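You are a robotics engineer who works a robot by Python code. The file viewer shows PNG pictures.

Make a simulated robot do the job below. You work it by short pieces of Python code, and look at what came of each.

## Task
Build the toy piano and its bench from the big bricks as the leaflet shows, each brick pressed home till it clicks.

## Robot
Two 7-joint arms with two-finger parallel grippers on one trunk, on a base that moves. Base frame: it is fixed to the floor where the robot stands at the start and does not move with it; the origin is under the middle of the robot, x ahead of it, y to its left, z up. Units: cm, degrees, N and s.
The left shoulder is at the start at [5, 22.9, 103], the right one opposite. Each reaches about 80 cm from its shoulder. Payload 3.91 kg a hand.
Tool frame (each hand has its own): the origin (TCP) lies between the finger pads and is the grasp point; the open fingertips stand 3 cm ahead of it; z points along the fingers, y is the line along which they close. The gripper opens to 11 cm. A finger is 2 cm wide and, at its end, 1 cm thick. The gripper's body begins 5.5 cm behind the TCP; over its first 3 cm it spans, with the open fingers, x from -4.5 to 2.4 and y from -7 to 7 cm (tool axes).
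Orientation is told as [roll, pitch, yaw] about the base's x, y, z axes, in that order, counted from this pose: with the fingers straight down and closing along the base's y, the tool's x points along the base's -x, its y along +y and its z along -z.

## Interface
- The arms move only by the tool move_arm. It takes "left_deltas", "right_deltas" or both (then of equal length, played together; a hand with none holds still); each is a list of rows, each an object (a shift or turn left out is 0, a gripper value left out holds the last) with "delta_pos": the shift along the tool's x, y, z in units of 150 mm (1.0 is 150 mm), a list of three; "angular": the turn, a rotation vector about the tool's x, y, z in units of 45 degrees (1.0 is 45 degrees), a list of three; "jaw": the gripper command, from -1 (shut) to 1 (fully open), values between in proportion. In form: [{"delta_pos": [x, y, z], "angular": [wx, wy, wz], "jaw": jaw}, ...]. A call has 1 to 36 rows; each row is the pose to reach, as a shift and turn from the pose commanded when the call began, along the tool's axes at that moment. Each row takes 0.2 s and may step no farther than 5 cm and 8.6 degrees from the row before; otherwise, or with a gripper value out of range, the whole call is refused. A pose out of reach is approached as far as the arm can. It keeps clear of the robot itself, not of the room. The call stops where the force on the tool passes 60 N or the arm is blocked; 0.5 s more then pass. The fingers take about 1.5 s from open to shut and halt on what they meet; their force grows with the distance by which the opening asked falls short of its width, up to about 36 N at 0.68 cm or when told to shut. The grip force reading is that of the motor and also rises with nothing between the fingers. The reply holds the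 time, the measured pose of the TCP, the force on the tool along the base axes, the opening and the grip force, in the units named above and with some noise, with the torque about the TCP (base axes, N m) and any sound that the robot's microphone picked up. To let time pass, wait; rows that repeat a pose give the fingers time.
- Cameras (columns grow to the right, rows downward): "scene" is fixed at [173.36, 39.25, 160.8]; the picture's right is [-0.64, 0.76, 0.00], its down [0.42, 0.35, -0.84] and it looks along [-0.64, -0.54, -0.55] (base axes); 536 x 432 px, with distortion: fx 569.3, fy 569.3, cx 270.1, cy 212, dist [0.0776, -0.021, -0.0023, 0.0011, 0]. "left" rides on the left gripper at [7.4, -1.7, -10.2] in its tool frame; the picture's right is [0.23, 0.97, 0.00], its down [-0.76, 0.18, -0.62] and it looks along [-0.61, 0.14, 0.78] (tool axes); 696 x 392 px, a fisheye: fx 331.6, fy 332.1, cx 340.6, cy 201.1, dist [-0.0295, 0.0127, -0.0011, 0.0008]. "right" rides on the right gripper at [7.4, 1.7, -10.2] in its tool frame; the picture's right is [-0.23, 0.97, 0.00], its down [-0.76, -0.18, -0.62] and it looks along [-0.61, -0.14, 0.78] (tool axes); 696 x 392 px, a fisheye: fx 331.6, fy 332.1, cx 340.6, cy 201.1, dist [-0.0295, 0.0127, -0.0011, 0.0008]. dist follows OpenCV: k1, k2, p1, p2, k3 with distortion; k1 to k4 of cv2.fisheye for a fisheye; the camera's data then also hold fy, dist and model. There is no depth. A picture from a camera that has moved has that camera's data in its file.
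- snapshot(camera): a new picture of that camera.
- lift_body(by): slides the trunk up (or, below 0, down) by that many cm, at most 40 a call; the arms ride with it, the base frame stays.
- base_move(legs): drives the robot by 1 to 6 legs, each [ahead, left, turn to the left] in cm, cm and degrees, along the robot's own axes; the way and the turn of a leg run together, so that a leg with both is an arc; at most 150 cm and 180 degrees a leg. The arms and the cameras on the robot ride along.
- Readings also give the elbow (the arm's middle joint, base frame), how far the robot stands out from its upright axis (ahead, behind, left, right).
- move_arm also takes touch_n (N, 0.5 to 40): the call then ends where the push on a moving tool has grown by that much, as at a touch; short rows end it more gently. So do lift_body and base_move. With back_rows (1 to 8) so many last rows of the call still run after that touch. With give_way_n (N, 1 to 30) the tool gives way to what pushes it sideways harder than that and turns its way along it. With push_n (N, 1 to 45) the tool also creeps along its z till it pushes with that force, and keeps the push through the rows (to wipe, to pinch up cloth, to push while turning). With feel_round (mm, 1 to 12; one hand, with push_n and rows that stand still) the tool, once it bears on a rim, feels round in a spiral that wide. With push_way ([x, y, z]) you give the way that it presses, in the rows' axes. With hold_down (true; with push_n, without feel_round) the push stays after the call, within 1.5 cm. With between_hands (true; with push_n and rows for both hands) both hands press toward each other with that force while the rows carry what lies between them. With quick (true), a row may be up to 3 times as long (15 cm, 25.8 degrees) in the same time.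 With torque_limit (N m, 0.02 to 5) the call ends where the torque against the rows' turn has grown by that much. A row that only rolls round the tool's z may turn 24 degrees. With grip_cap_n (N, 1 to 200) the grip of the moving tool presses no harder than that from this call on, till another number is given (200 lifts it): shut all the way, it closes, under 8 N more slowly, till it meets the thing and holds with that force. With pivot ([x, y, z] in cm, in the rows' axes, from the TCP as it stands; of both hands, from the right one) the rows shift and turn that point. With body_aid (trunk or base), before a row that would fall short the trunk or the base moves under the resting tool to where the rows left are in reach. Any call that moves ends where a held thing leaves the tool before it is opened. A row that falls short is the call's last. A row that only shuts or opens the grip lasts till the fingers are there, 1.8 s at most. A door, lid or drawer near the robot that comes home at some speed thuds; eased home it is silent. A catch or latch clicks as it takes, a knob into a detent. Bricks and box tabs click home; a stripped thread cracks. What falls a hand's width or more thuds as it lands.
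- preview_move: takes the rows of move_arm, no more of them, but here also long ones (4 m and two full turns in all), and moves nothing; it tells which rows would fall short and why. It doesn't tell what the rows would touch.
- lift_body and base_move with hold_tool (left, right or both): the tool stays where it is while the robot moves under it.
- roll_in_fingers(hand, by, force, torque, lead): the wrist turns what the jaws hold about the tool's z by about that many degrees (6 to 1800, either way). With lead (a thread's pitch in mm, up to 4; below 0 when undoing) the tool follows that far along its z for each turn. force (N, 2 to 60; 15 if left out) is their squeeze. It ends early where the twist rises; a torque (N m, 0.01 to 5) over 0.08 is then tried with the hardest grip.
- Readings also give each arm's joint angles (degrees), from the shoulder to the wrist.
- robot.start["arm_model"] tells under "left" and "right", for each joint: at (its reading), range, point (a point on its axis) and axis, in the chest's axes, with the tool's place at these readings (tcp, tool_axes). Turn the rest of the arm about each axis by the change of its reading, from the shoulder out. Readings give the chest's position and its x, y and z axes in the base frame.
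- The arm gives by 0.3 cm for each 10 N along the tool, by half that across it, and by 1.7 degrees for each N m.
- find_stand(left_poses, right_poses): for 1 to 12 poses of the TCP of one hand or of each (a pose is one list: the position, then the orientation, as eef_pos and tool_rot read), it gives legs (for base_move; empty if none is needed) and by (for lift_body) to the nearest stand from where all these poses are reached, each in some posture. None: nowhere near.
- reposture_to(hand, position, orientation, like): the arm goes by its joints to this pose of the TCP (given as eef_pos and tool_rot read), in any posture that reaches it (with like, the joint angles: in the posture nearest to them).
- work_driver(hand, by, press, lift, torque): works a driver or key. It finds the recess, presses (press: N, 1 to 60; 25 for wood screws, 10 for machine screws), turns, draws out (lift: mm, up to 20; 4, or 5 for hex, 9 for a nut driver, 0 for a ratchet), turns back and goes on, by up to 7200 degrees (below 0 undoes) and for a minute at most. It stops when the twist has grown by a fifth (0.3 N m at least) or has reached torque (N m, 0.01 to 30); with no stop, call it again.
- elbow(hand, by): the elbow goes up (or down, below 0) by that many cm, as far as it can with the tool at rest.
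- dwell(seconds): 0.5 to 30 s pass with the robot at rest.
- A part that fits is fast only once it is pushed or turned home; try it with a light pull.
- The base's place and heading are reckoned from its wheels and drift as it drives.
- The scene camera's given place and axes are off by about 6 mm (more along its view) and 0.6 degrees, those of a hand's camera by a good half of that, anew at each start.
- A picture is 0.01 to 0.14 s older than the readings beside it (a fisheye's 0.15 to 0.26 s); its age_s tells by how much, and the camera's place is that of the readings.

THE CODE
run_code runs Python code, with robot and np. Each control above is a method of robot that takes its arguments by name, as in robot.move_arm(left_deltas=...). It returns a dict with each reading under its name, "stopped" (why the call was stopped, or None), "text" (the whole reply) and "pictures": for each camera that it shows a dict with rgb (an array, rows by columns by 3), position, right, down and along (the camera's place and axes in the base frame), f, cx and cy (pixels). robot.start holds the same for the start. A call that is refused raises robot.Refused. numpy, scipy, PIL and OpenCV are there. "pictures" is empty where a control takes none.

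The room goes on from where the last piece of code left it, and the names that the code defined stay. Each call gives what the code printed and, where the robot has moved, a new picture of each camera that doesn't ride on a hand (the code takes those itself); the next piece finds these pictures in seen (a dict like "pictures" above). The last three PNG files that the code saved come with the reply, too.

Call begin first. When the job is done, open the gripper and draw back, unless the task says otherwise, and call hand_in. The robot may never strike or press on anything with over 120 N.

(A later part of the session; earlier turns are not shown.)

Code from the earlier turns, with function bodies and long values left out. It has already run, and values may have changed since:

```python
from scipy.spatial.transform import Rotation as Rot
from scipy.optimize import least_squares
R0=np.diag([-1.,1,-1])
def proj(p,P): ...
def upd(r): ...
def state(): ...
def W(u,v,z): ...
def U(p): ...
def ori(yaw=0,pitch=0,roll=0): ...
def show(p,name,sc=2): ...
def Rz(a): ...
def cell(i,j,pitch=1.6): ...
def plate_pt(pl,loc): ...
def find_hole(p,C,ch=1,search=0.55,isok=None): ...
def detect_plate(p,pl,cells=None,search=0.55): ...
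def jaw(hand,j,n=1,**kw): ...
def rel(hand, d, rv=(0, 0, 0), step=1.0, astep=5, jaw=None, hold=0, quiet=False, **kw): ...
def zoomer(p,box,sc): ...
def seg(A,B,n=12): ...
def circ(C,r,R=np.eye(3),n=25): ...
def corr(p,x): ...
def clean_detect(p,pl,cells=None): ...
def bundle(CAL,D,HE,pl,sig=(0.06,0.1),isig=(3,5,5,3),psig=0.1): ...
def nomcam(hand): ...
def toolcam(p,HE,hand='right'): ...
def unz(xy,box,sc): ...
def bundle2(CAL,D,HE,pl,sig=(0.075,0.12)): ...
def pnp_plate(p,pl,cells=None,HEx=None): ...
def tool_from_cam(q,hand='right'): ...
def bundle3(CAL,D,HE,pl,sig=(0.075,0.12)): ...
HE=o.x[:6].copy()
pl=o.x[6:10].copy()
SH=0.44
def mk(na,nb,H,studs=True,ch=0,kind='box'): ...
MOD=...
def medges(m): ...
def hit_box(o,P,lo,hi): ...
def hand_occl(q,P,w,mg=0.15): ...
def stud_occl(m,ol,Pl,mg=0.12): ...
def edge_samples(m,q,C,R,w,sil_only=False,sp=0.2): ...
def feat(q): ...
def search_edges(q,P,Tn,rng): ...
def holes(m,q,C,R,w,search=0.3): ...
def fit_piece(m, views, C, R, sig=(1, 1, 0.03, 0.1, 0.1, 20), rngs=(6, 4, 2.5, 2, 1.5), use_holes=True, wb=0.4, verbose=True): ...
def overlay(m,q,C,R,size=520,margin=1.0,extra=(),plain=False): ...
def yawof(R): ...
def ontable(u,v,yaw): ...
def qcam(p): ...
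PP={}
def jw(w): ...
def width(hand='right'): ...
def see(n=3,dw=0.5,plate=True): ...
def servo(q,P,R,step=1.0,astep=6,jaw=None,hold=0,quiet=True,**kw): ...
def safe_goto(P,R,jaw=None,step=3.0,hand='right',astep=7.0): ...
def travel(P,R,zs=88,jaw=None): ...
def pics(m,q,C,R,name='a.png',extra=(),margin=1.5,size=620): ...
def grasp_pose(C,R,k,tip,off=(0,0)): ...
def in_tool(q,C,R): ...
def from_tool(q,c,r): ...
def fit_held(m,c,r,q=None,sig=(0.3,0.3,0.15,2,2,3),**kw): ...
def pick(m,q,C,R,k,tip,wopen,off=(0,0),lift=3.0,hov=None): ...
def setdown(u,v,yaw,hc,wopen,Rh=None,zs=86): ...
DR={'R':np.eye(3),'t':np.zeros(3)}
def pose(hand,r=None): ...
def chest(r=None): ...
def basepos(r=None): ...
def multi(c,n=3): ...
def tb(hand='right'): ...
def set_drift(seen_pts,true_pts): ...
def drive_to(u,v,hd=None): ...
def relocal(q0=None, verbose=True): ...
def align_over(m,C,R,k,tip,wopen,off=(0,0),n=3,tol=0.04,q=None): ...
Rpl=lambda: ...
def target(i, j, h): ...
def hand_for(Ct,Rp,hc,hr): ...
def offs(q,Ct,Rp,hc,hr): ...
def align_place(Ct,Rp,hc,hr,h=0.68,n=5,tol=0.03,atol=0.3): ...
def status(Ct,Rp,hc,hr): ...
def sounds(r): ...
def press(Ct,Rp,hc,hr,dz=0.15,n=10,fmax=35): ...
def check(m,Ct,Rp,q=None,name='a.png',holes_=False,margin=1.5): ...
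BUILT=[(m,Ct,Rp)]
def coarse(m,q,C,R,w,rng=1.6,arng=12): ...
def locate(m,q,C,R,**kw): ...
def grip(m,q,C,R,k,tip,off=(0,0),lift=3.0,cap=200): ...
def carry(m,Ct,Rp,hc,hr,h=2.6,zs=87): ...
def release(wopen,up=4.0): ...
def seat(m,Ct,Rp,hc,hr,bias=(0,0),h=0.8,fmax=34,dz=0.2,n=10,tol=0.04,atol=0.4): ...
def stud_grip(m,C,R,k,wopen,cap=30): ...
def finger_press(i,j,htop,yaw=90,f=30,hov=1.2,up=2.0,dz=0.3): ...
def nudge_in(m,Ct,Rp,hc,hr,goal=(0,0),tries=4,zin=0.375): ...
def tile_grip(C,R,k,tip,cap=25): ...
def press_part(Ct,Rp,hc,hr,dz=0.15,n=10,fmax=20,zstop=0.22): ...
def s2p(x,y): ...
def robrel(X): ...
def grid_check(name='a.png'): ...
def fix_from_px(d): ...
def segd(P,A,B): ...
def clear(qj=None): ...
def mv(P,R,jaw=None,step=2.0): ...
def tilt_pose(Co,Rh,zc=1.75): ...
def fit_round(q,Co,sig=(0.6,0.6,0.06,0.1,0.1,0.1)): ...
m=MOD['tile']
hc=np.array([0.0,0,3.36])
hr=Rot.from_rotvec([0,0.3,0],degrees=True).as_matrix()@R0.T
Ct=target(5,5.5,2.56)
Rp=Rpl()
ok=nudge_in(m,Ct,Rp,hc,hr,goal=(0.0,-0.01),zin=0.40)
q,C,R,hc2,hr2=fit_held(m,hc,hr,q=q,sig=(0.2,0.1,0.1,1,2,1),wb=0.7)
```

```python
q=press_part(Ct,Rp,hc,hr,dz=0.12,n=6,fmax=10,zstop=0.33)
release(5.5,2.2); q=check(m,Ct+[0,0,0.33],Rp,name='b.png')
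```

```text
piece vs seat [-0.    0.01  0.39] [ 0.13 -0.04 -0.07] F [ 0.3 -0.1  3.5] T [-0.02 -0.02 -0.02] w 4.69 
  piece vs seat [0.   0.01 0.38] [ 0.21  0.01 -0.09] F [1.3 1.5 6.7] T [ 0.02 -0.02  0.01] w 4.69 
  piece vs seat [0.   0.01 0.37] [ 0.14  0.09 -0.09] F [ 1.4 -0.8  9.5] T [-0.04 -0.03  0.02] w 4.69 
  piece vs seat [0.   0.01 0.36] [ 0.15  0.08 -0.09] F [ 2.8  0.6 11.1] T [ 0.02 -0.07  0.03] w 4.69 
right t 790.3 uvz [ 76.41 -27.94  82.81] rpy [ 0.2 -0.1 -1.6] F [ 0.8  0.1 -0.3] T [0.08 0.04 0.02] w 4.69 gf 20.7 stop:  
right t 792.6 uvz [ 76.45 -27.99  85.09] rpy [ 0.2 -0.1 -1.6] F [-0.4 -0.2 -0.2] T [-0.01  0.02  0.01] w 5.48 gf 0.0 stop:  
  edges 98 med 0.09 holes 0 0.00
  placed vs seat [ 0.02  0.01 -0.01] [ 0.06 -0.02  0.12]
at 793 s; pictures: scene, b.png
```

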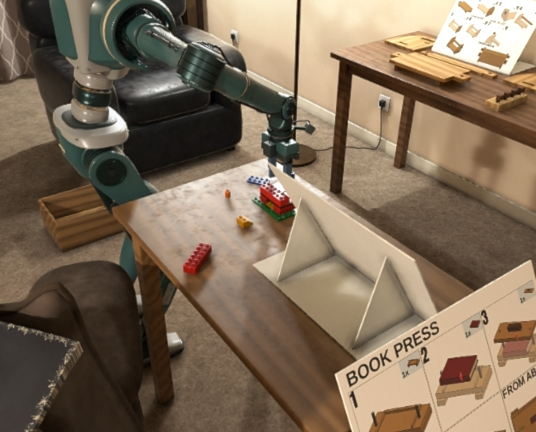

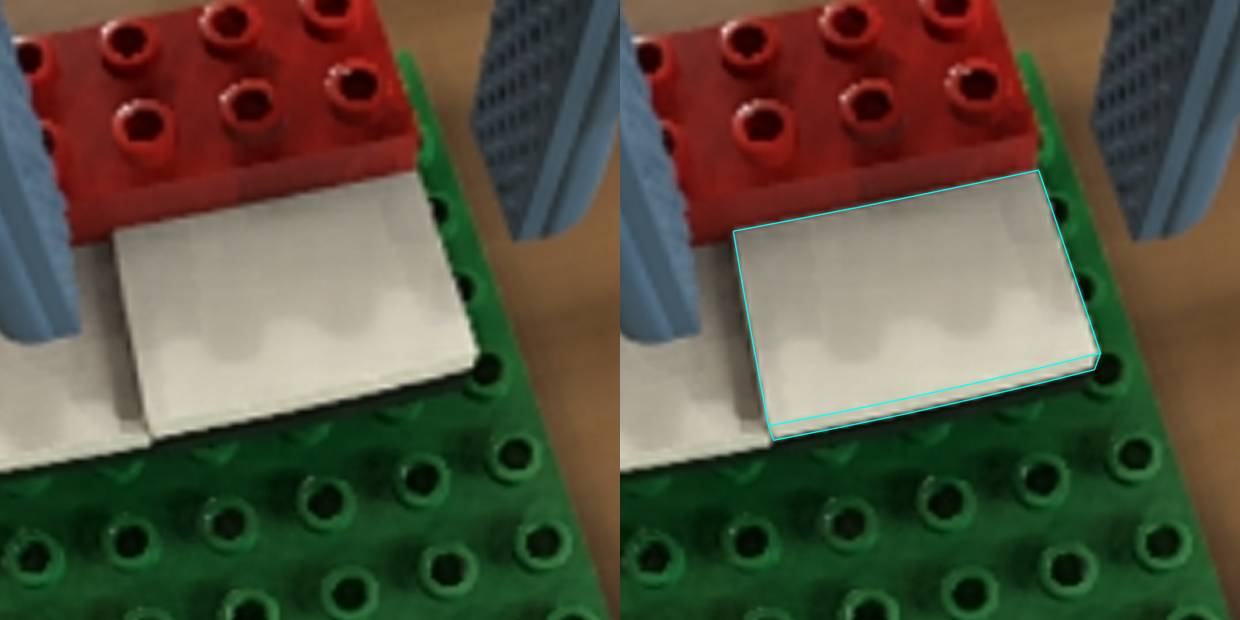

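```python
relocal(); jaw('right',-1)
X=target(5,5.5,2.56+0.64)
def finger_press(i,j,htop,yaw=90,f=30,hov=1.2,up=2.0,dz=0.3,proud=0.0):
    X=target(i,j,htop); Rh=Rpl()@Rz(yaw)@R0; P=X+[0,0,3+hov+proud]
    safe_goto(P,Rh,step=1.5); q=see(); servo(q,P-[0,0,hov-0.5],Rh,step=0.4,hold=1)
    r=rel('right',[0,0,-1.0],step=0.06,touch_n=3,quiet=True); assert r['stopped']
    out=[]
    for k in range(14):
        q=see(n=2); T,R_=tool_from_cam(q); F=U(DR['R']@state()['right_contact_force']); s=sounds(state()); out+=s
        print('  tip vs top',Rpl().T@(T+3*R_[:,2]-X),'F',F.round(1),s or '')
        if F[2]>f-2: break
        r=rel('right',[0,0,-min(dz,max(0.1,(f-F[2])*0.05))],step=0.05,hold=2,quiet=True); s=sounds(r)
        if s: print(s); out+=s
    rel('right',[0,0,f*0.04],step=0.15,quiet=True); rel('right',[0,0,up],step=0.6,quiet=True); return out
out=finger_press(5,5.5,2.56+0.64,yaw=0,f=24,dz=0.25,up=3.5,proud=0.35); print(out)
jaw('right',1); q=check(m,Ct,Rp,margin=3); BUILT.append((m,Ct,Rp)); relocal()
```

```text
plate seen at [ 74.97 -25.47  76.96  -1.44] 14
drift turn -0.27098827900222205 shift [-0.15 -0.06  0.  ]
  tip vs top [0.02 0.1  0.34] F [ 0.4  1.  -0.7] 
  tip vs top [0.01 0.11 0.33] F [1.2 0.1 4.3] 
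  tip vs top [0.01 0.11 0.32] F [ 2.2 -0.6 11.6] 
  tip vs top [0.   0.12 0.11] F [ 2.4  0.3 11.7] 
['heard: click']
  tip vs top [0.01 0.11 0.01] F [ 3.2 -0.4 15.6] 
  tip vs top [0.   0.11 0.01] F [ 3.1 -0.3 20.2] 
  tip vs top [-0.    0.11  0.01] F [ 4.5 -1.9 24.1] 
['heard: click']
  edges 98 med 0.11 holes 0 0.00
  placed vs seat [ 0.06 -0.02 -0.06] [ 0.27 -0.44  0.11]
plate seen at [ 74.75 -25.59  76.95  -1.75] 15
drift turn 0.04070028702876247 shift [0.07 0.07 0.  ]
at 817 s; pictures: scene, a.png
```

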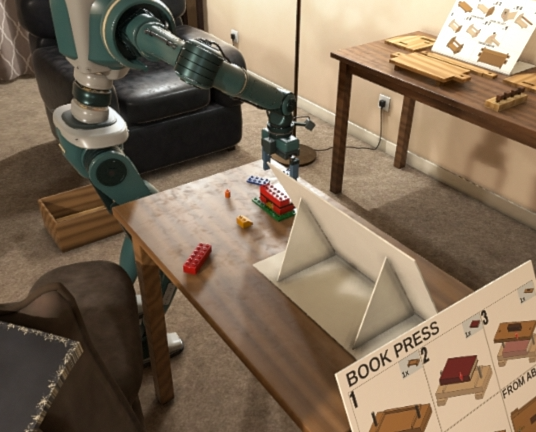

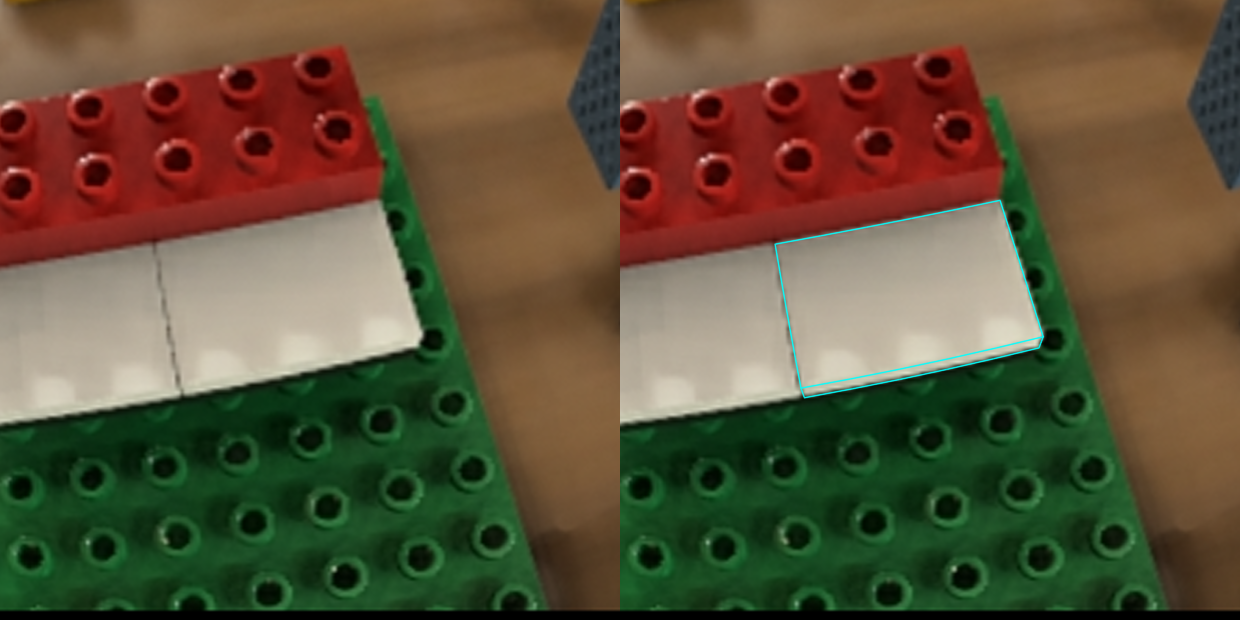

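```python
NQ={}
def qcam(p):
    try:
        q,n,e=pnp_plate(p,pl); NQ['n']=n
        if n>=9: return q
    except Exception as ex: NQ['n']=0
    print('   (no plate fix)',NQ['n']); return corr(p,HE)
m=MOD['r26']
mv(W(88,-30,90),ori(10)); mv(W(107,-19,88),ori(38)); q=see(plate=False)
C,R=locate(m,q,*ontable(109.3,-17.3,128)); pics(m,q,C,R,'b.png')
q,C,R=align_over(m,C,R,-90,2.9,5.0,tol=0.1); print(clear())
q,C,R,hc,hr1=grip(m,q,C,R,-90,0.8)
hr=(Rz(-90)@R0).T
q,C,R,hc3,hr3=fit_held(m,hc,hr,q=q,sig=(0.2,0.1,0.1,0.5,1,1),use_holes=True,wb=0.5); pics(m,q,C,R,'c.png',margin=0.5)
```

```text
[ 88.   -29.98  90.28] [27.7, 120.0, -74.6, 131.2, -96.5, 40.8, 4.2] {'elbow': array([107., -27., 132.]), 'wrist': array([ 88., -30., 109.]), 'upper': 29.4, 'fore': 17.9, 'hand': 16.4, 'body': 12.9, 'cam': 20.8}
[106.91 -19.09  87.69] [46.5, 132.5, -113.8, 109.4, -68.0, 29.9, -85.8] {'elbow': array([116., -32., 132.]), 'wrist': array([107., -19., 107.]), 'upper': 35.1, 'fore': 10.0, 'hand': 9.7, 'body': 7.6, 'cam': 11.8}
  edges 142 med 0.17 holes 12 0.11
located [108.86 -17.36  76.04] 124.9
  edges 142 med 0.17 holes 12 0.09
  off by [ 1.89  1.61 -5.91] [ 0.1   0.34 -3.26]
  edges 195 med 0.19 holes 12 0.11
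  off by [ 0.12 -0.13 -0.03] [ 0.15 -0.2  -0.34]
  edges 141 med 0.15 holes 12 0.09
  off by [-0.05 -0.01  0.06] [ 0.15 -0.11  0.19]
{'elbow': array([116., -30., 128.]), 'wrist': array([109., -18., 101.]), 'upper': np.float64(30.9), 'fore': np.float64(10.8), 'hand': np.float64(10.8), 'body': np.float64(10.7), 'cam': np.float64(12.8)}
  edges 130 med 0.21 holes 10 0.13
  at grip, off by [-0.02  0.08 -0.07] [-0.17  0.28  0.24]
right t 830.5 uvz [108.94 -17.39  79.9 ] rpy [ 0.3 -0.4 34.7] F [0.3 0.8 0.4] T [0.01 0.   0.  ] w 3.05 gf 36.0 stop:  
  edges 130 med 0.26 holes 0 0.00
  in hand: pos [-0.03 -0.04  4.02] turn [0.17 1.05 0.52]
  edges 130 med 0.15 holes 10 0.19
  in hand: pos [-0.03  0.    3.9 ] turn [-0.02  0.03 -0.03]
at 832 s; pictures: scene, b.png, c.png
```

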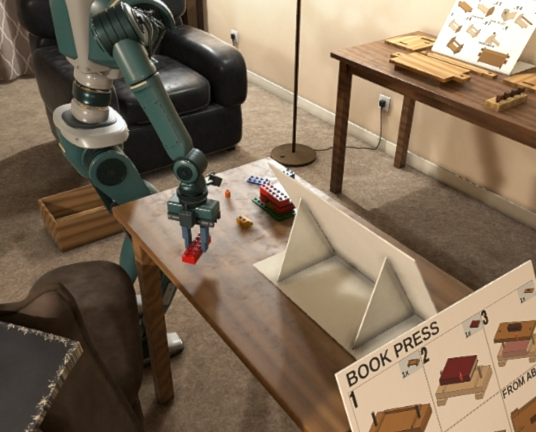

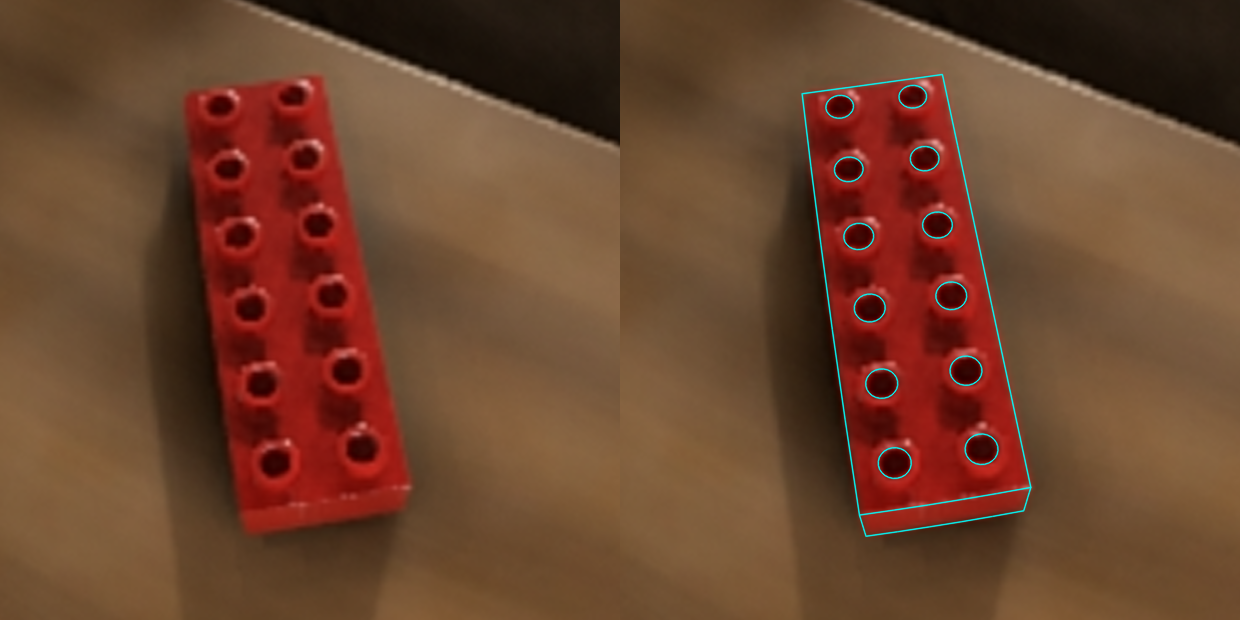

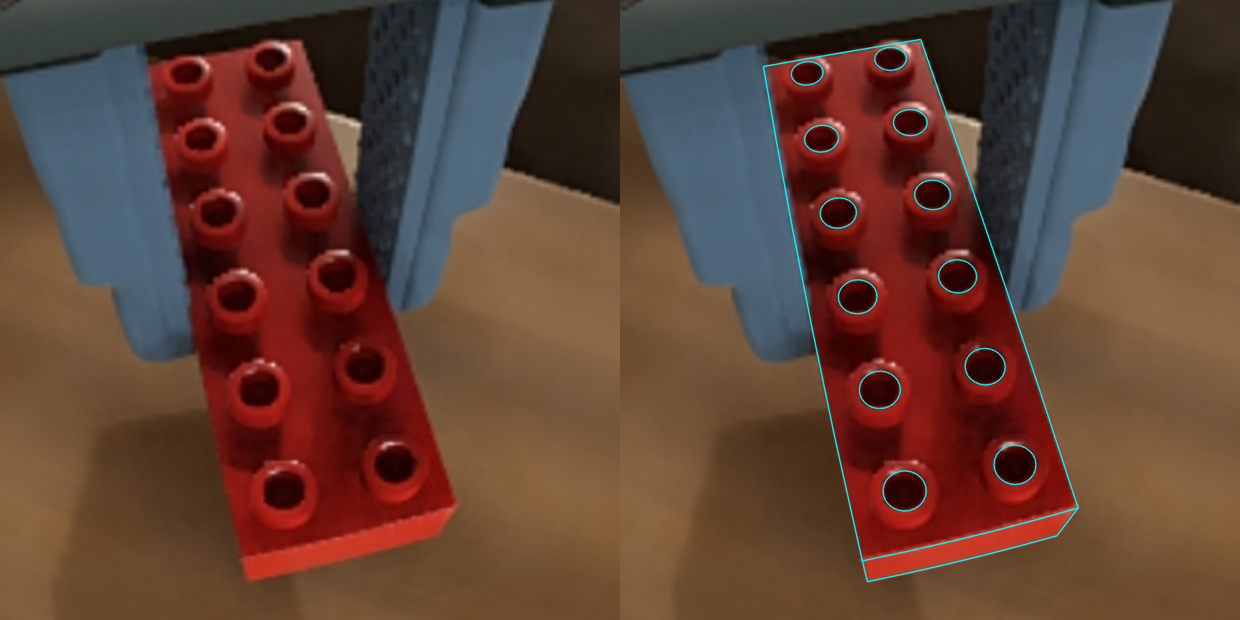

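```python
def seat(m,Ct,Rp,hc,hr,bias=(0,0),goal=(0,0),h=0.8,fmax=34,dz=0.2,n=10,tol=0.06,atol=0.4,zin=0.385):
    q=align_place(Ct+Rpl()@[bias[0],bias[1],0],Rp,hc,hr,h=h,tol=tol,atol=atol,n=3); print('  studs',NQ['n'])
    r=rel('right',[0,0,-h],step=0.05,touch_n=3,quiet=True); q=status(Ct,Rp,hc,hr); e,er=offs(q,Ct,Rp,hc,hr)
    ok=(e[2]<zin and np.abs(e[:2]-goal).max()<0.1 and bool(r['stopped'])) or nudge_in(m,Ct,Rp,hc,hr,goal=goal,zin=zin)
    if ok: q=press(Ct,Rp,hc,hr,dz=dz,n=n,fmax=fmax)
    else: print('NOT ENTERED'); q=see()
    C,R=from_tool(q,hc,hr); pics(m,q,C,R,extra=[(m,Ct,Rp,(255,0,255))],margin=1.5); return q
hc=np.array([0.02,0,3.87])
mv(W(109,-18,90),ori(35)); mv(W(95,-28,91),ori(70))
Ct=target(3.5,7.5,4.48); Rp=Rpl()@Rz(180)
q,C,R,hc2,hr2=carry(m,Ct,Rp,hc,hr,h=1.8,zs=91); show(q,'c.png')
q=seat(m,Ct,Rp,hc,hr,bias=(0,0.02),goal=(0.01,0.02),h=0.8,fmax=42,dz=0.3,n=10)
```

```text
[108.86 -18.12  90.02] [48.1, 136.9, -113.4, 107.7, -63.9, 33.9, -90.1] {'elbow': array([118., -34., 133.]), 'wrist': array([109., -18., 109.]), 'upper': 37.0, 'fore': 11.6, 'hand': 10.9, 'body': 8.0, 'cam': 11.0}
[ 95.28 -27.89  90.76] [33.7, 130.2, -90.4, 131.3, -91.6, 33.6, -72.8] {'elbow': array([112., -31., 135.]), 'wrist': array([ 95., -28., 110.]), 'upper': 34.6, 'fore': 14.7, 'hand': 13.9, 'body': 12.2, 'cam': 22.4}
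hand to [ 79.61 -25.65  86.79] [ 0.    0.   88.29]
[29.6, 102.3, -66.4, 111.5, -92.9, 52.5, -80.3]
  edges 123 med 0.43 holes 0 0.00
  in hand: pos [0.02 0.05 3.8 ] turn [-0.09  1.3   0.72]
  piece vs seat [0.16 0.1  1.84] [ 0.08 -0.01  0.28]
  piece vs seat [ 0.03 -0.01  0.74] [ 0.1  -0.03 -0.15]
  studs 24
  piece vs seat [0.   0.02 0.39] [ 0.1  -0.1  -0.05] F [-0.   0.2 -0.4] T [ 0.1   0.03 -0.01]
  piece vs seat [0.   0.03 0.38] [ 0.09 -0.1  -0.05] F [-0.1  0.3  1.4] T [ 0.05 -0.01  0.02]
  piece vs seat [0.   0.02 0.37] [ 0.16 -0.04 -0.05] F [-0.9  0.4 -0.2] T [0.   0.   0.03]
  piece vs seat [0.01 0.02 0.36] [ 0.19 -0.03 -0.05] F [ 1.  -0.3  5.3] T [ 0.09 -0.03  0.02] w 3.05
  piece vs seat [0.01 0.03 0.33] [ 0.31 -0.03 -0.01] F [ 2.1  0.1 13.6] T [ 0.04 -0.08  0.01] w 3.05
  piece vs seat [0.01 0.03 0.32] [ 0.32  0.02 -0.02] F [ 2.5 -1.  18.9] T [-0.   -0.12  0.  ] w 3.05
  piece vs seat [0.   0.03 0.29] [ 0.35  0.03 -0.01] F [ 3.3 -1.2 25.5] T [-0.01 -0.13 -0.03] w 3.05
['heard: click'] None
  piece vs seat [0.01 0.01 0.03] [ 0.43 -0.03 -0.04] F [ 4.3  0.8 25.1] T [-0.03 -0.14  0.01] w 3.05
at 860 s; pictures: scene, c.png, a.png
```

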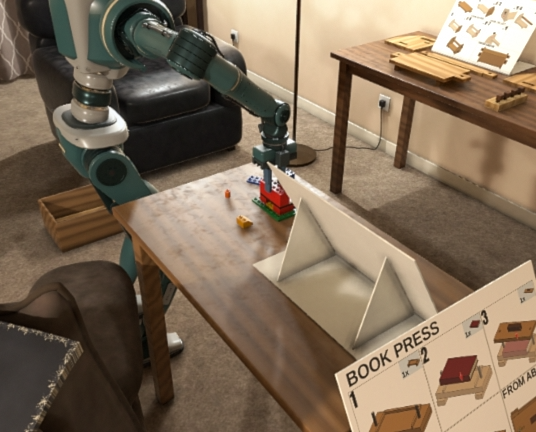

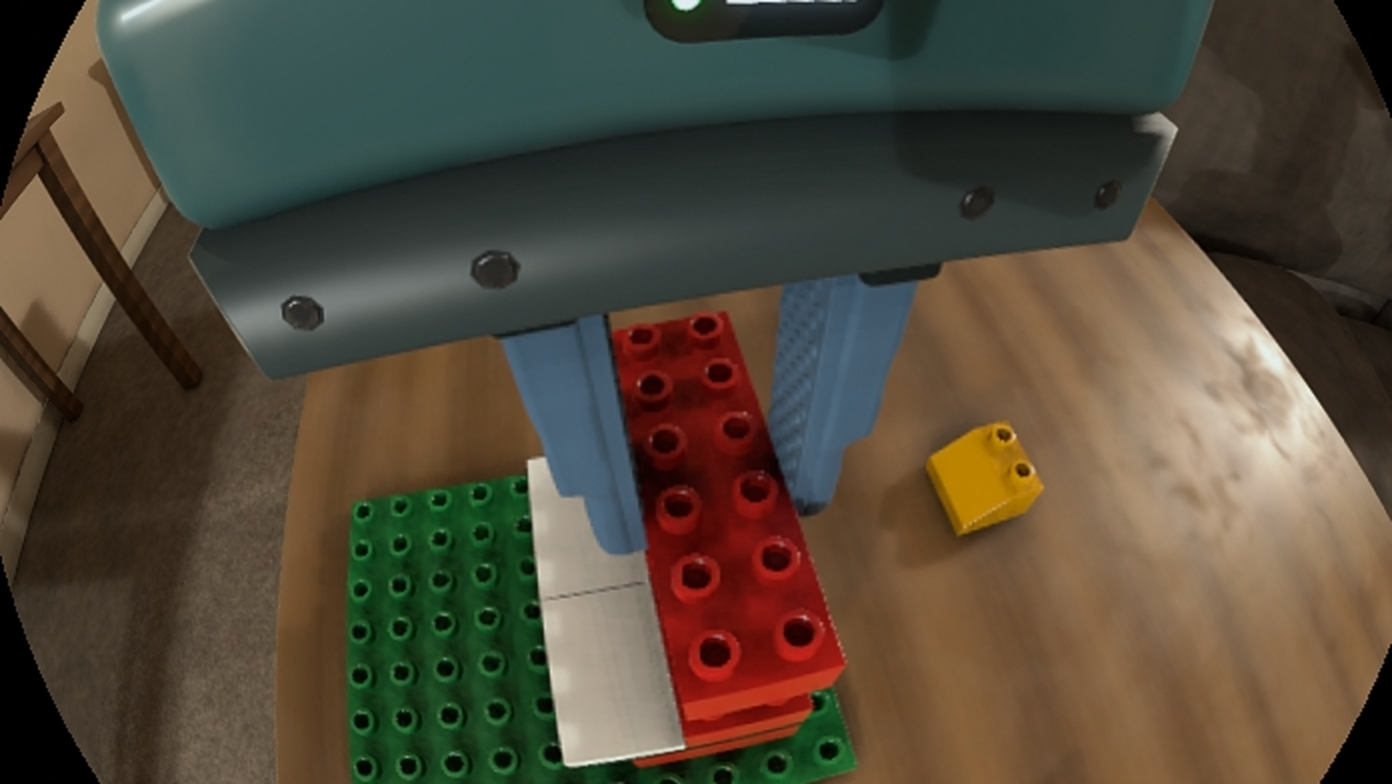

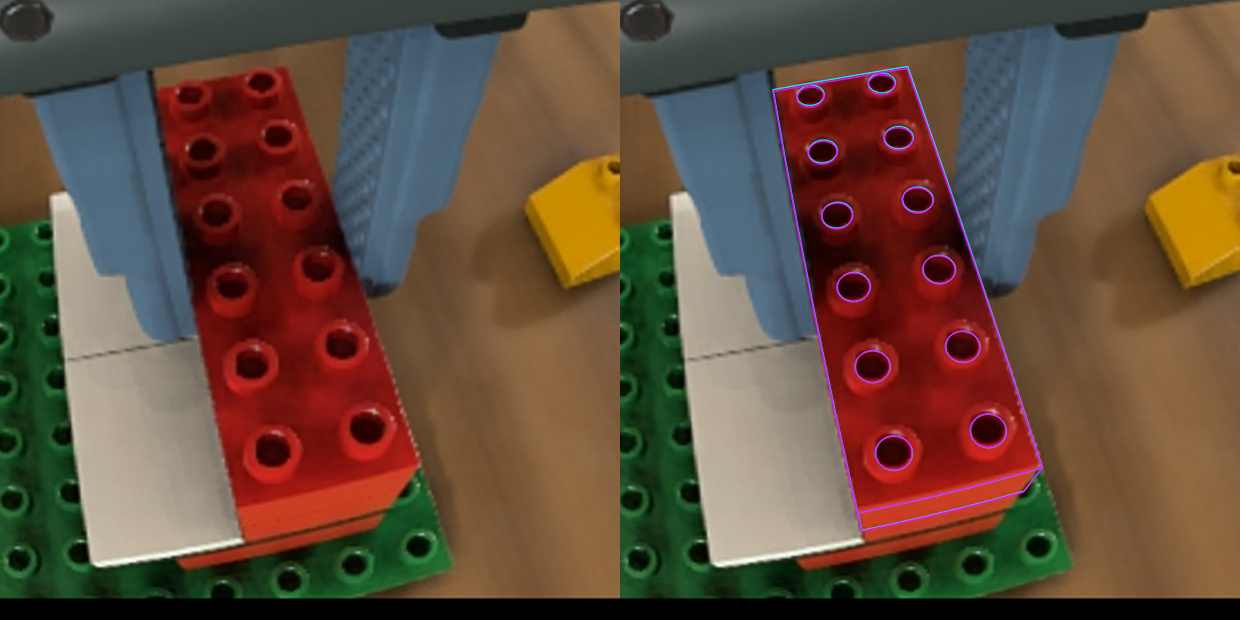

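```python
release(4.2,4.0); q=check(m,Ct,Rp,holes_=True); BUILT.append((m,Ct,Rp)); relocal()
EXTRA={'cells':[(i,j) for i in range(1,7) for j in(7,8)],'held':None}
def pnp_all(p):
    q=corr(p,HE)
    try: q,n,e=pnp_plate(p,pl)
    except Exception: n=0
    if n<8: q=corr(p,HE)
    try: d=clean_detect(q,pl)
    except Exception: d=np.zeros((0,4))
    X=[plate_pt(pl,cell(i,j))[0] for i,j in d[:,:2]]; UV=list(d[:,2:]); nr=0
    for i,j in EXTRA['cells']:
        C=target(i,j,6.4+SH); ring=circ(C,0.45,n=9)
        if hand_occl(q,ring,width(),0.05).any(): continue
        if EXTRA['held'] is not None:
            mm,hc_,hr_=EXTRA['held']; Ch,Rh_=from_tool(q,hc_,hr_); ext=np.array([mm['na']*0.8+.05,mm['nb']*0.8+.05,0])
            if hit_box((q['position']-Ch)@Rh_,(ring-Ch)@Rh_,-ext,ext+[0,0,mm['H']+SH]).any(): continue
        Y=find_hole(q,C,0,0.35)
        if Y is not None: X.append(C);UV.append(proj(q,Y)[0]); nr+=1
    X=np.array(X);UV=np.array(UV); q0=corr(p,HE)
    o=least_squares(lambda x:np.r_[(proj(corr(q0,x),X)-UV).ravel()/0.3,x[3:]/0.15],np.zeros(6),loss='soft_l1')
    return corr(q0,o.x),len(d),nr,np.sqrt(np.mean(o.fun[:-3]**2))*0.3
def qcam(p):
    try:
        q,n,nr,e=pnp_all(p); NQ['n']=(n,nr,round(e,2))
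        if n+nr>=7: return q
    except Exception as ex: NQ['n']=repr(ex)
    print('   (no plate fix)',NQ['n']); return corr(p,HE)
q=see(); print(NQ,U(tool_from_cam(q)[0]),U(tool_from_cam(pnp_plate(multi('right'),pl)[0])[0]))
m=MOD['slope']
travel(W(91,-24,86),ori(0),zs=91,jaw=jw(5.5)); q=see(plate=False)
C,R=locate(m,q,*PP['slope'],rng=0.8,arng=4)
q,C,R=align_over(m,C,R,0,2.9,5.0,tol=0.1); pics(m,q,C,R,'b.png',margin=0.7); show(q,'c.png')
```

```text
right t 865.7 uvz [ 79.83 -25.63  84.96] rpy [ 0.  0. 88.] F [ 0.4 -1.2 -0.4] T [ 0.1   0.01 -0.03] w 3.05 gf 36.0 stop:  
right t 868.5 uvz [ 79.57 -25.64  88.94] rpy [-0.3  0.1 88. ] F [ 0.4  0.4 -0.2] T [ 0.01 -0.02  0.01] w 4.25 gf 0.1 stop:  
  edges 142 med 0.13 holes 12 0.12
  placed vs seat [-0.02  0.03  0.01] [ 0.21 -0.42 -0.07]
plate seen at [ 74.92 -25.58  77.14  -1.95] 29
drift turn 0.2388385744949703 shift [-0.11  0.06  0.  ]
{'n': (29, 12, np.float64(0.15))} [ 79.59 -25.59  88.96] [ 79.54 -25.55  89.  ]
  edges 89 med 0.12 holes 2 0.09
located [ 90.65 -23.7   76.04] -0.1
  edges 89 med 0.13 holes 2 0.11
  off by [-0.47  0.05 -4.07] [-0.27 -0.05 -0.22]
  edges 85 med 0.15 holes 2 0.09
  off by [ 0.02  0.01 -0.04] [ 0.21  0.32 -0.22]
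at 878 s; pictures: scene, a.png, b.png, c.png
```

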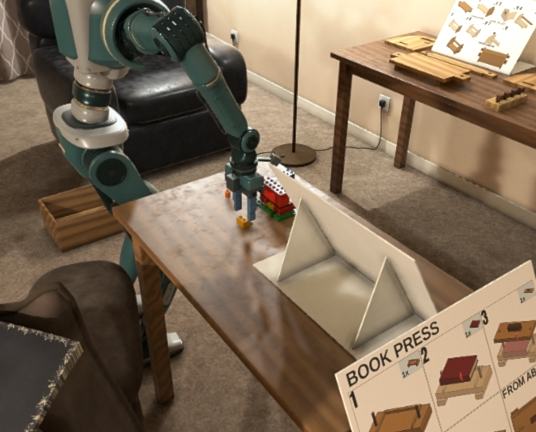

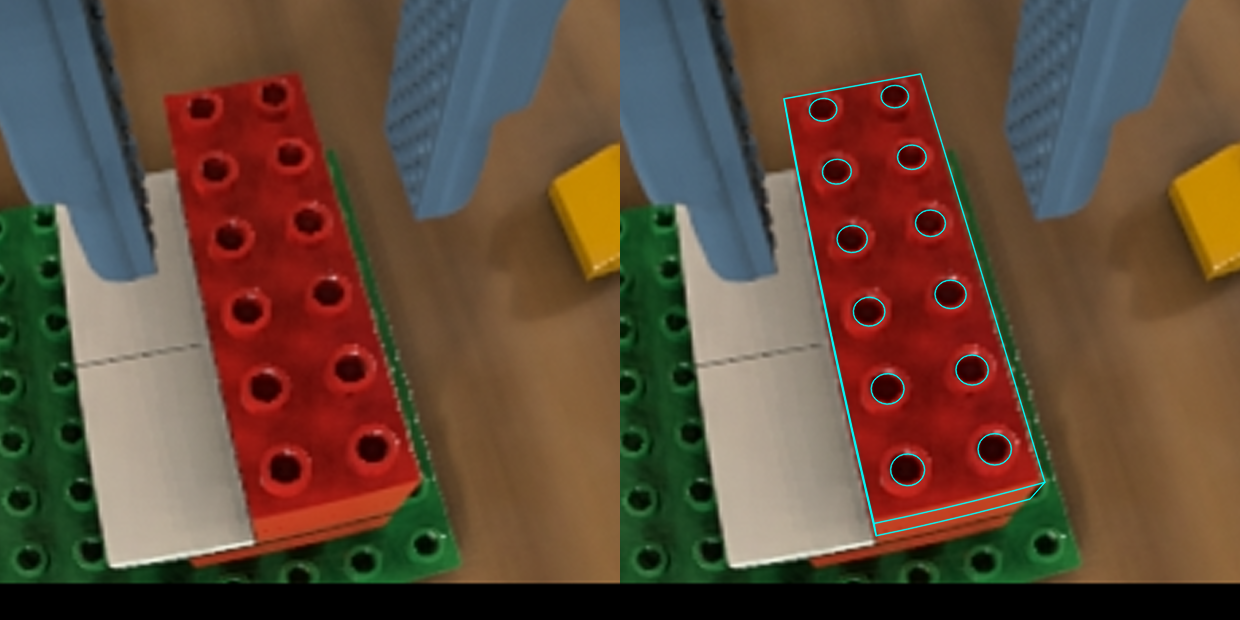

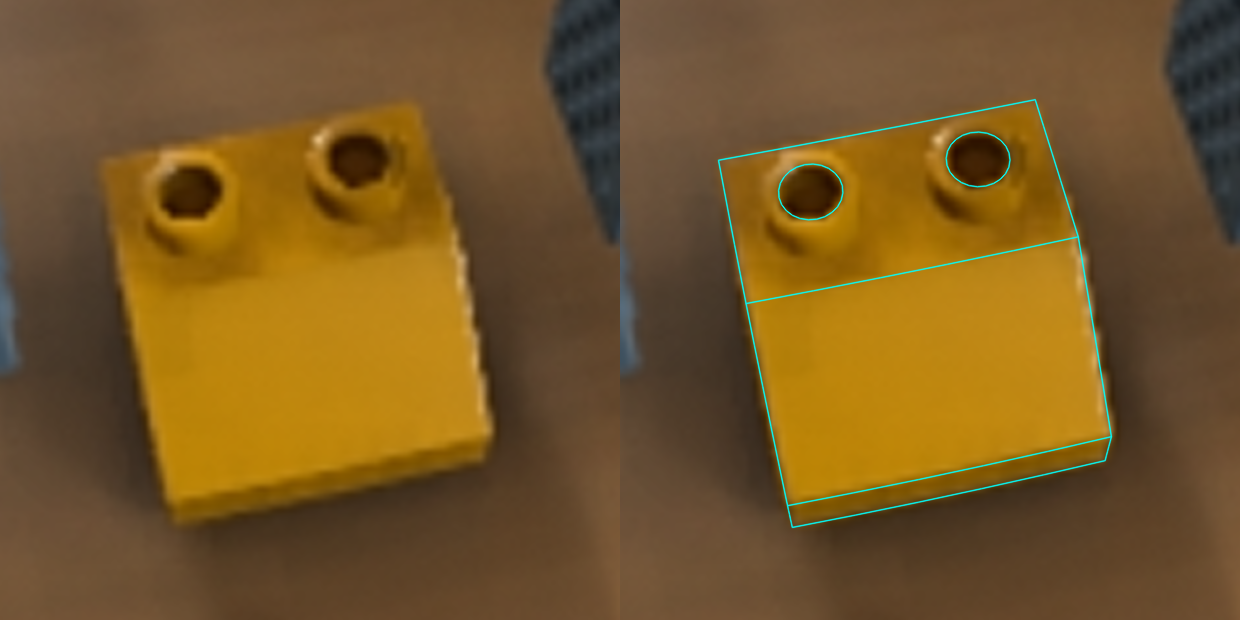

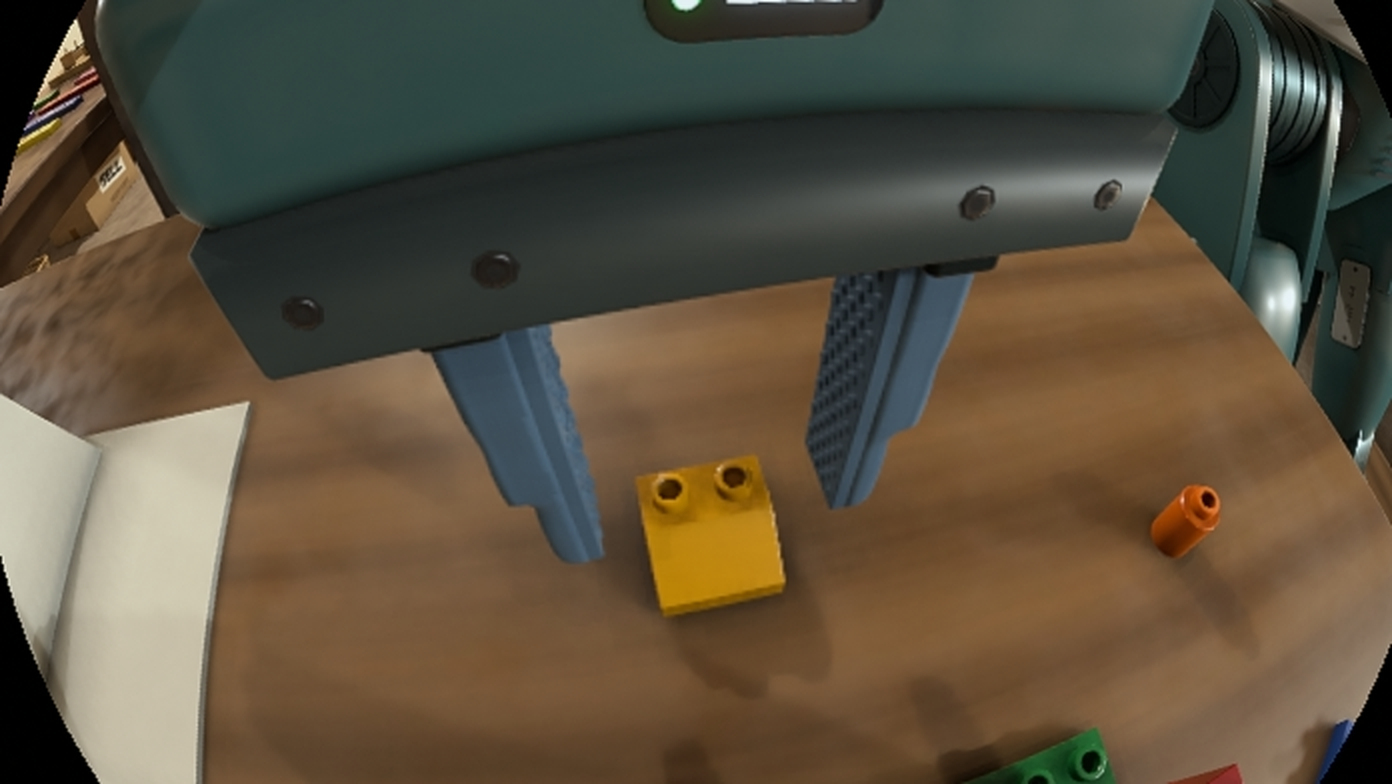

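```python
q,C,R,hc,hr1=grip(m,q,C,R,0,0.7)
hr=R0.T.copy()
q,C,R,hc3,hr3=fit_held(m,hc,hr,q=q,sig=(0.2,0.1,0.06,0.5,0.7,1),use_holes=True,wb=1); pics(m,q,C,R,'b.png',margin=0.5)
EXTRA['held']=(m,hc3,hr)
Ct=target(3.5,7.5,6.4); Rp=Rpl()
q,C,R,hc2,hr2=carry(m,Ct,Rp,hc3,hr,h=1.8,zs=92); show(q,'c.png'); print(NQ)
pics(m,q,C,R,extra=[(m,Ct,Rp,(255,0,255))],margin=2.5)
```

```text
edges 84 med 0.14 holes 2 0.05
  at grip, off by [0.1  0.09 0.08] [-0.07  0.03  0.23]
  edges 84 med 0.15 holes 2 0.15
  at grip, off by [-0.06  0.07 -0.03] [-0.19 -0.02 -0.29]
right t 882.6 uvz [ 90.72 -24.01  79.54] rpy [ 0.2 -0.1  0.1] F [-0.8  0.1 -0.1] T [-0.02 -0.02 -0.01] w 3.05 gf 36.3 stop:  
  edges 84 med 0.25 holes 0 0.00
  in hand: pos [ 0.02 -0.02  3.77] turn [-0.28  0.5   0.63]
  edges 84 med 0.21 holes 2 0.08
  in hand: pos [ 0.02 -0.01  3.77] turn [0.16 0.1  0.23]
hand to [ 79.63 -25.65  88.61] [ 0.    0.   -1.71]
[23.6, 105.3, -60.0, 112.9, -89.4, 52.0, 8.9]
   (no plate fix) (1, 4, np.float64(0.1))
  edges 78 med 0.26 holes 0 0.00
  in hand: pos [ 0.02 -0.04  3.77] turn [-0.3  -0.04  1.03]
{'n': (1, 4, np.float64(0.1))}
at 888 s; pictures: scene, b.png, c.png, a.png
```

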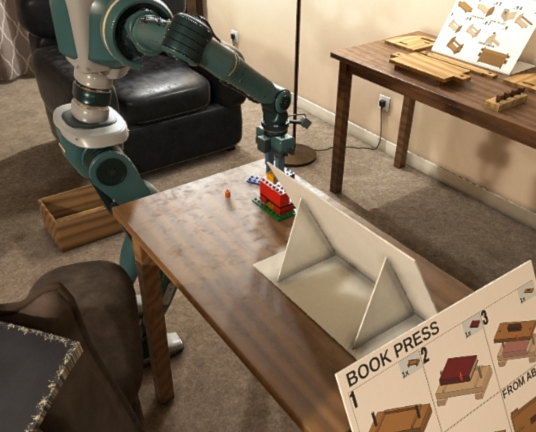

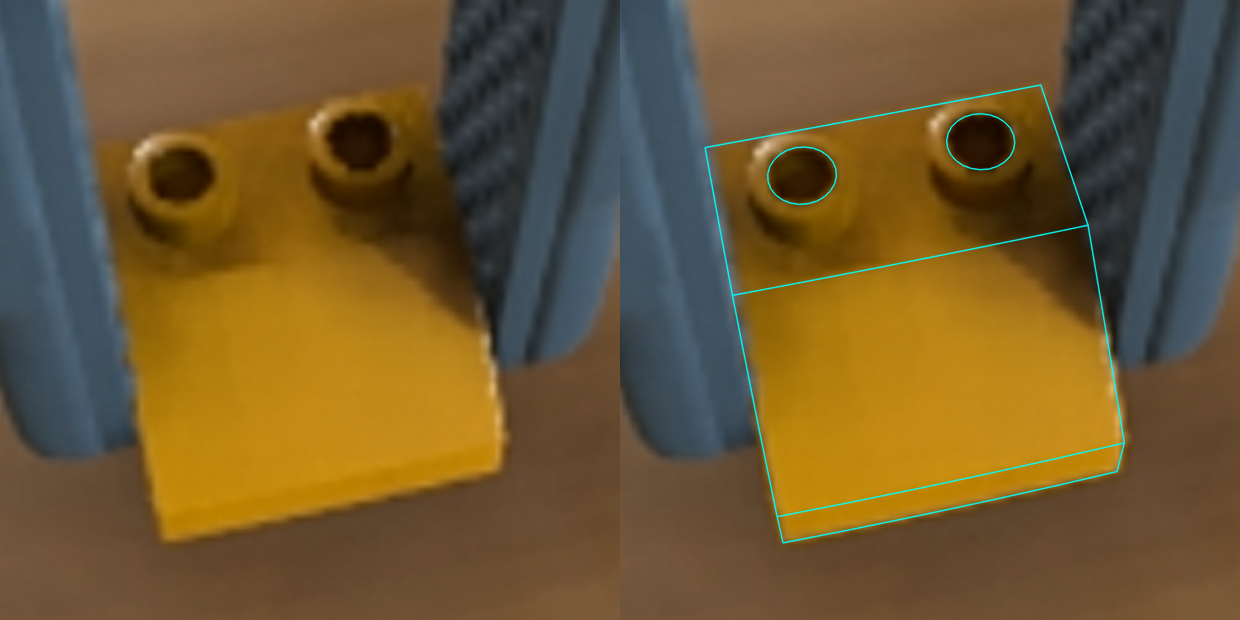

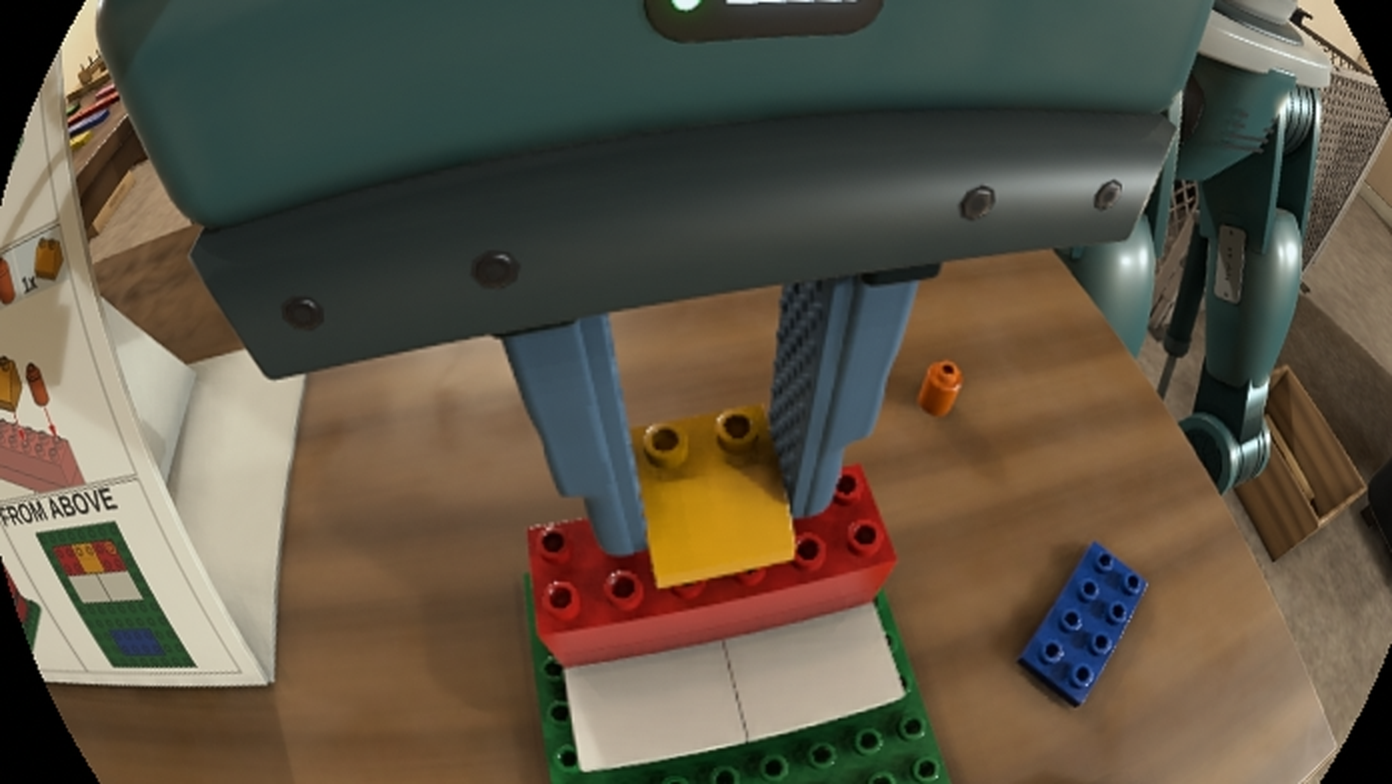

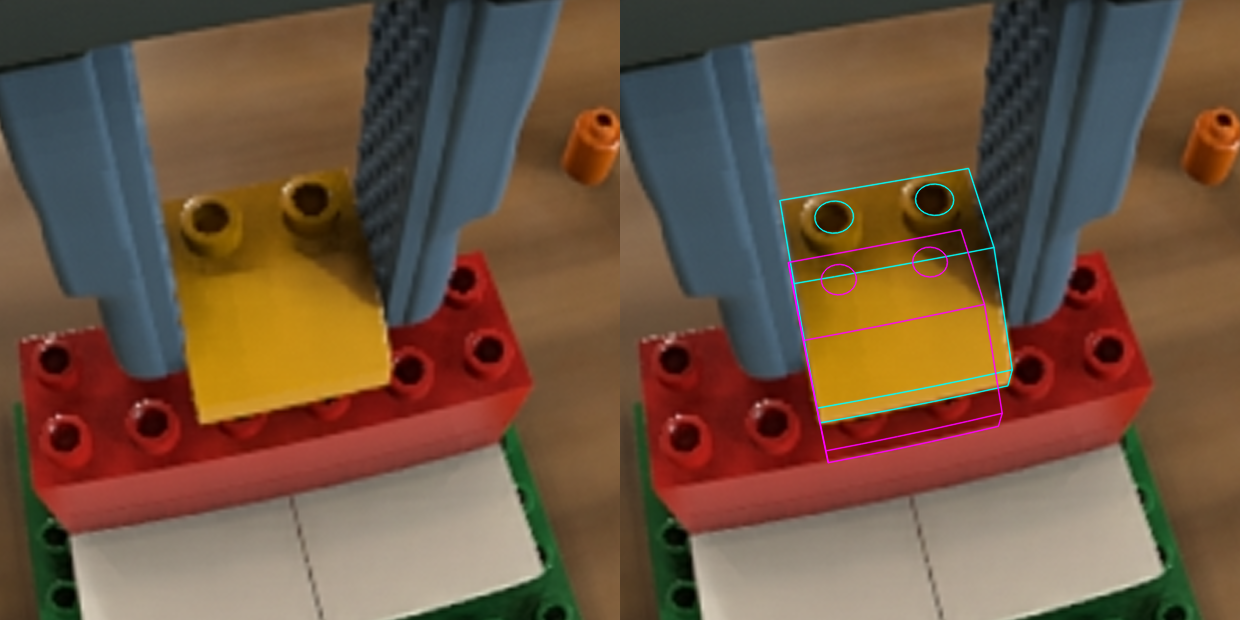

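```python
def pnp_all(p):
    q0=corr(p,HE); q=q0
    try:
        q1,n,e=pnp_plate(p,pl)
        if n>=8: q=q1
    except Exception: pass
    for it in range(2):
        X=[];UV=[];nr=0
        for i,j in EXTRA['cells']:
            C=target(i,j,6.4+SH); ring=circ(C,0.42,n=9)
            if hand_occl(q,ring,width(),0.0).any(): continue
            if EXTRA['held'] is not None:
                mm,hc_,hr_=EXTRA['held']; Ch,Rh_=from_tool(q,hc_,hr_); ext=np.array([mm['na']*0.8,mm['nb']*0.8,0])
                if hit_box((q['position']-Ch)@Rh_,(ring-Ch)@Rh_,-ext,ext+[0,0,mm['H']]).any(): continue
            Y=find_hole(q,C,0,0.4 if it==0 else 0.2)
            if Y is not None: X.append(C);UV.append(proj(q,Y)[0]); nr+=1
        d=detect_plate(q,pl,None,0.4 if it==0 else 0.12)
        for row in d: X.append(plate_pt(pl,cell(row[0],row[1]))[0]); UV.append(row[2:])
        X=np.array(X);UV=np.array(UV)
        f=lambda x:np.r_[(proj(corr(q0,x),X)-UV).ravel()/0.3,x[3:]/0.15]
        o=least_squares(f,np.zeros(6),loss='cauchy'); q=corr(q0,o.x)
    e=np.hypot(*(proj(q,X)-UV).T); good=e<0.8
    return q,int(good[nr:].sum()),int(good[:nr].sum()),np.sqrt(np.mean(e[good]**2))
def qcam(p):
    try:
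        q,n,nr,e=pnp_all(p); NQ['n']=(n,nr,round(float(e),2))
        if n+nr>=4: return q
    except Exception as ex: NQ['n']=repr(ex)
    print('   (no plate fix)',NQ['n']); return corr(p,HE)
q=see(); print(NQ)
hc=np.array([0.04,-0.01,3.73]); EXTRA['held']=(m,hc,hr)
q=seat(m,Ct,Rp,hc,hr,bias=(0.01,0),goal=(0.01,0),h=0.8,fmax=24,dz=0.18,n=9,zin=0.39); print(NQ)
```

```text
{'n': (3, 4, 0.16)}
  piece vs seat [ 0.06 -0.02  1.85] [-0.3  -0.03  0.15]
  piece vs seat [-0.01  0.22  0.82] [ 0.2  -0.32  0.19]
  piece vs seat [0.02 0.02 0.83] [-0.29 -0.06 -0.35]
  studs (3, 3, 0.13)
  piece vs seat [ 0.05 -0.01  0.27] [-0.27 -0.1  -0.21] F [ 0.8 -0.2 -0.1] T [-0.01  0.02  0.03]
  piece vs seat [ 0.05 -0.01  0.27] [-0.27 -0.09 -0.2 ] F [-0.2 -0.   2.4] T [ 0.01 -0.04  0.02] w 3.05
  piece vs seat [ 0.05 -0.01  0.23] [-0.23 -0.01 -0.19] F [1.4 0.5 8. ] T [-0.02 -0.08  0.03] w 3.05
  piece vs seat [ 0.05 -0.01  0.09] [-0.14  0.03 -0.16] F [ 1.3 -0.3  8. ] T [-0.01 -0.06 -0.01] w 3.05
['heard: click'] None
  piece vs seat [ 0.04 -0.01 -0.03] [-0.03  0.08 -0.03] F [ 0.8 -0.5  8.1] T [-0.02 -0.05  0.03] w 3.05
{'n': (3, 3, 0.1)}
at 903 s; pictures: scene, a.png
```

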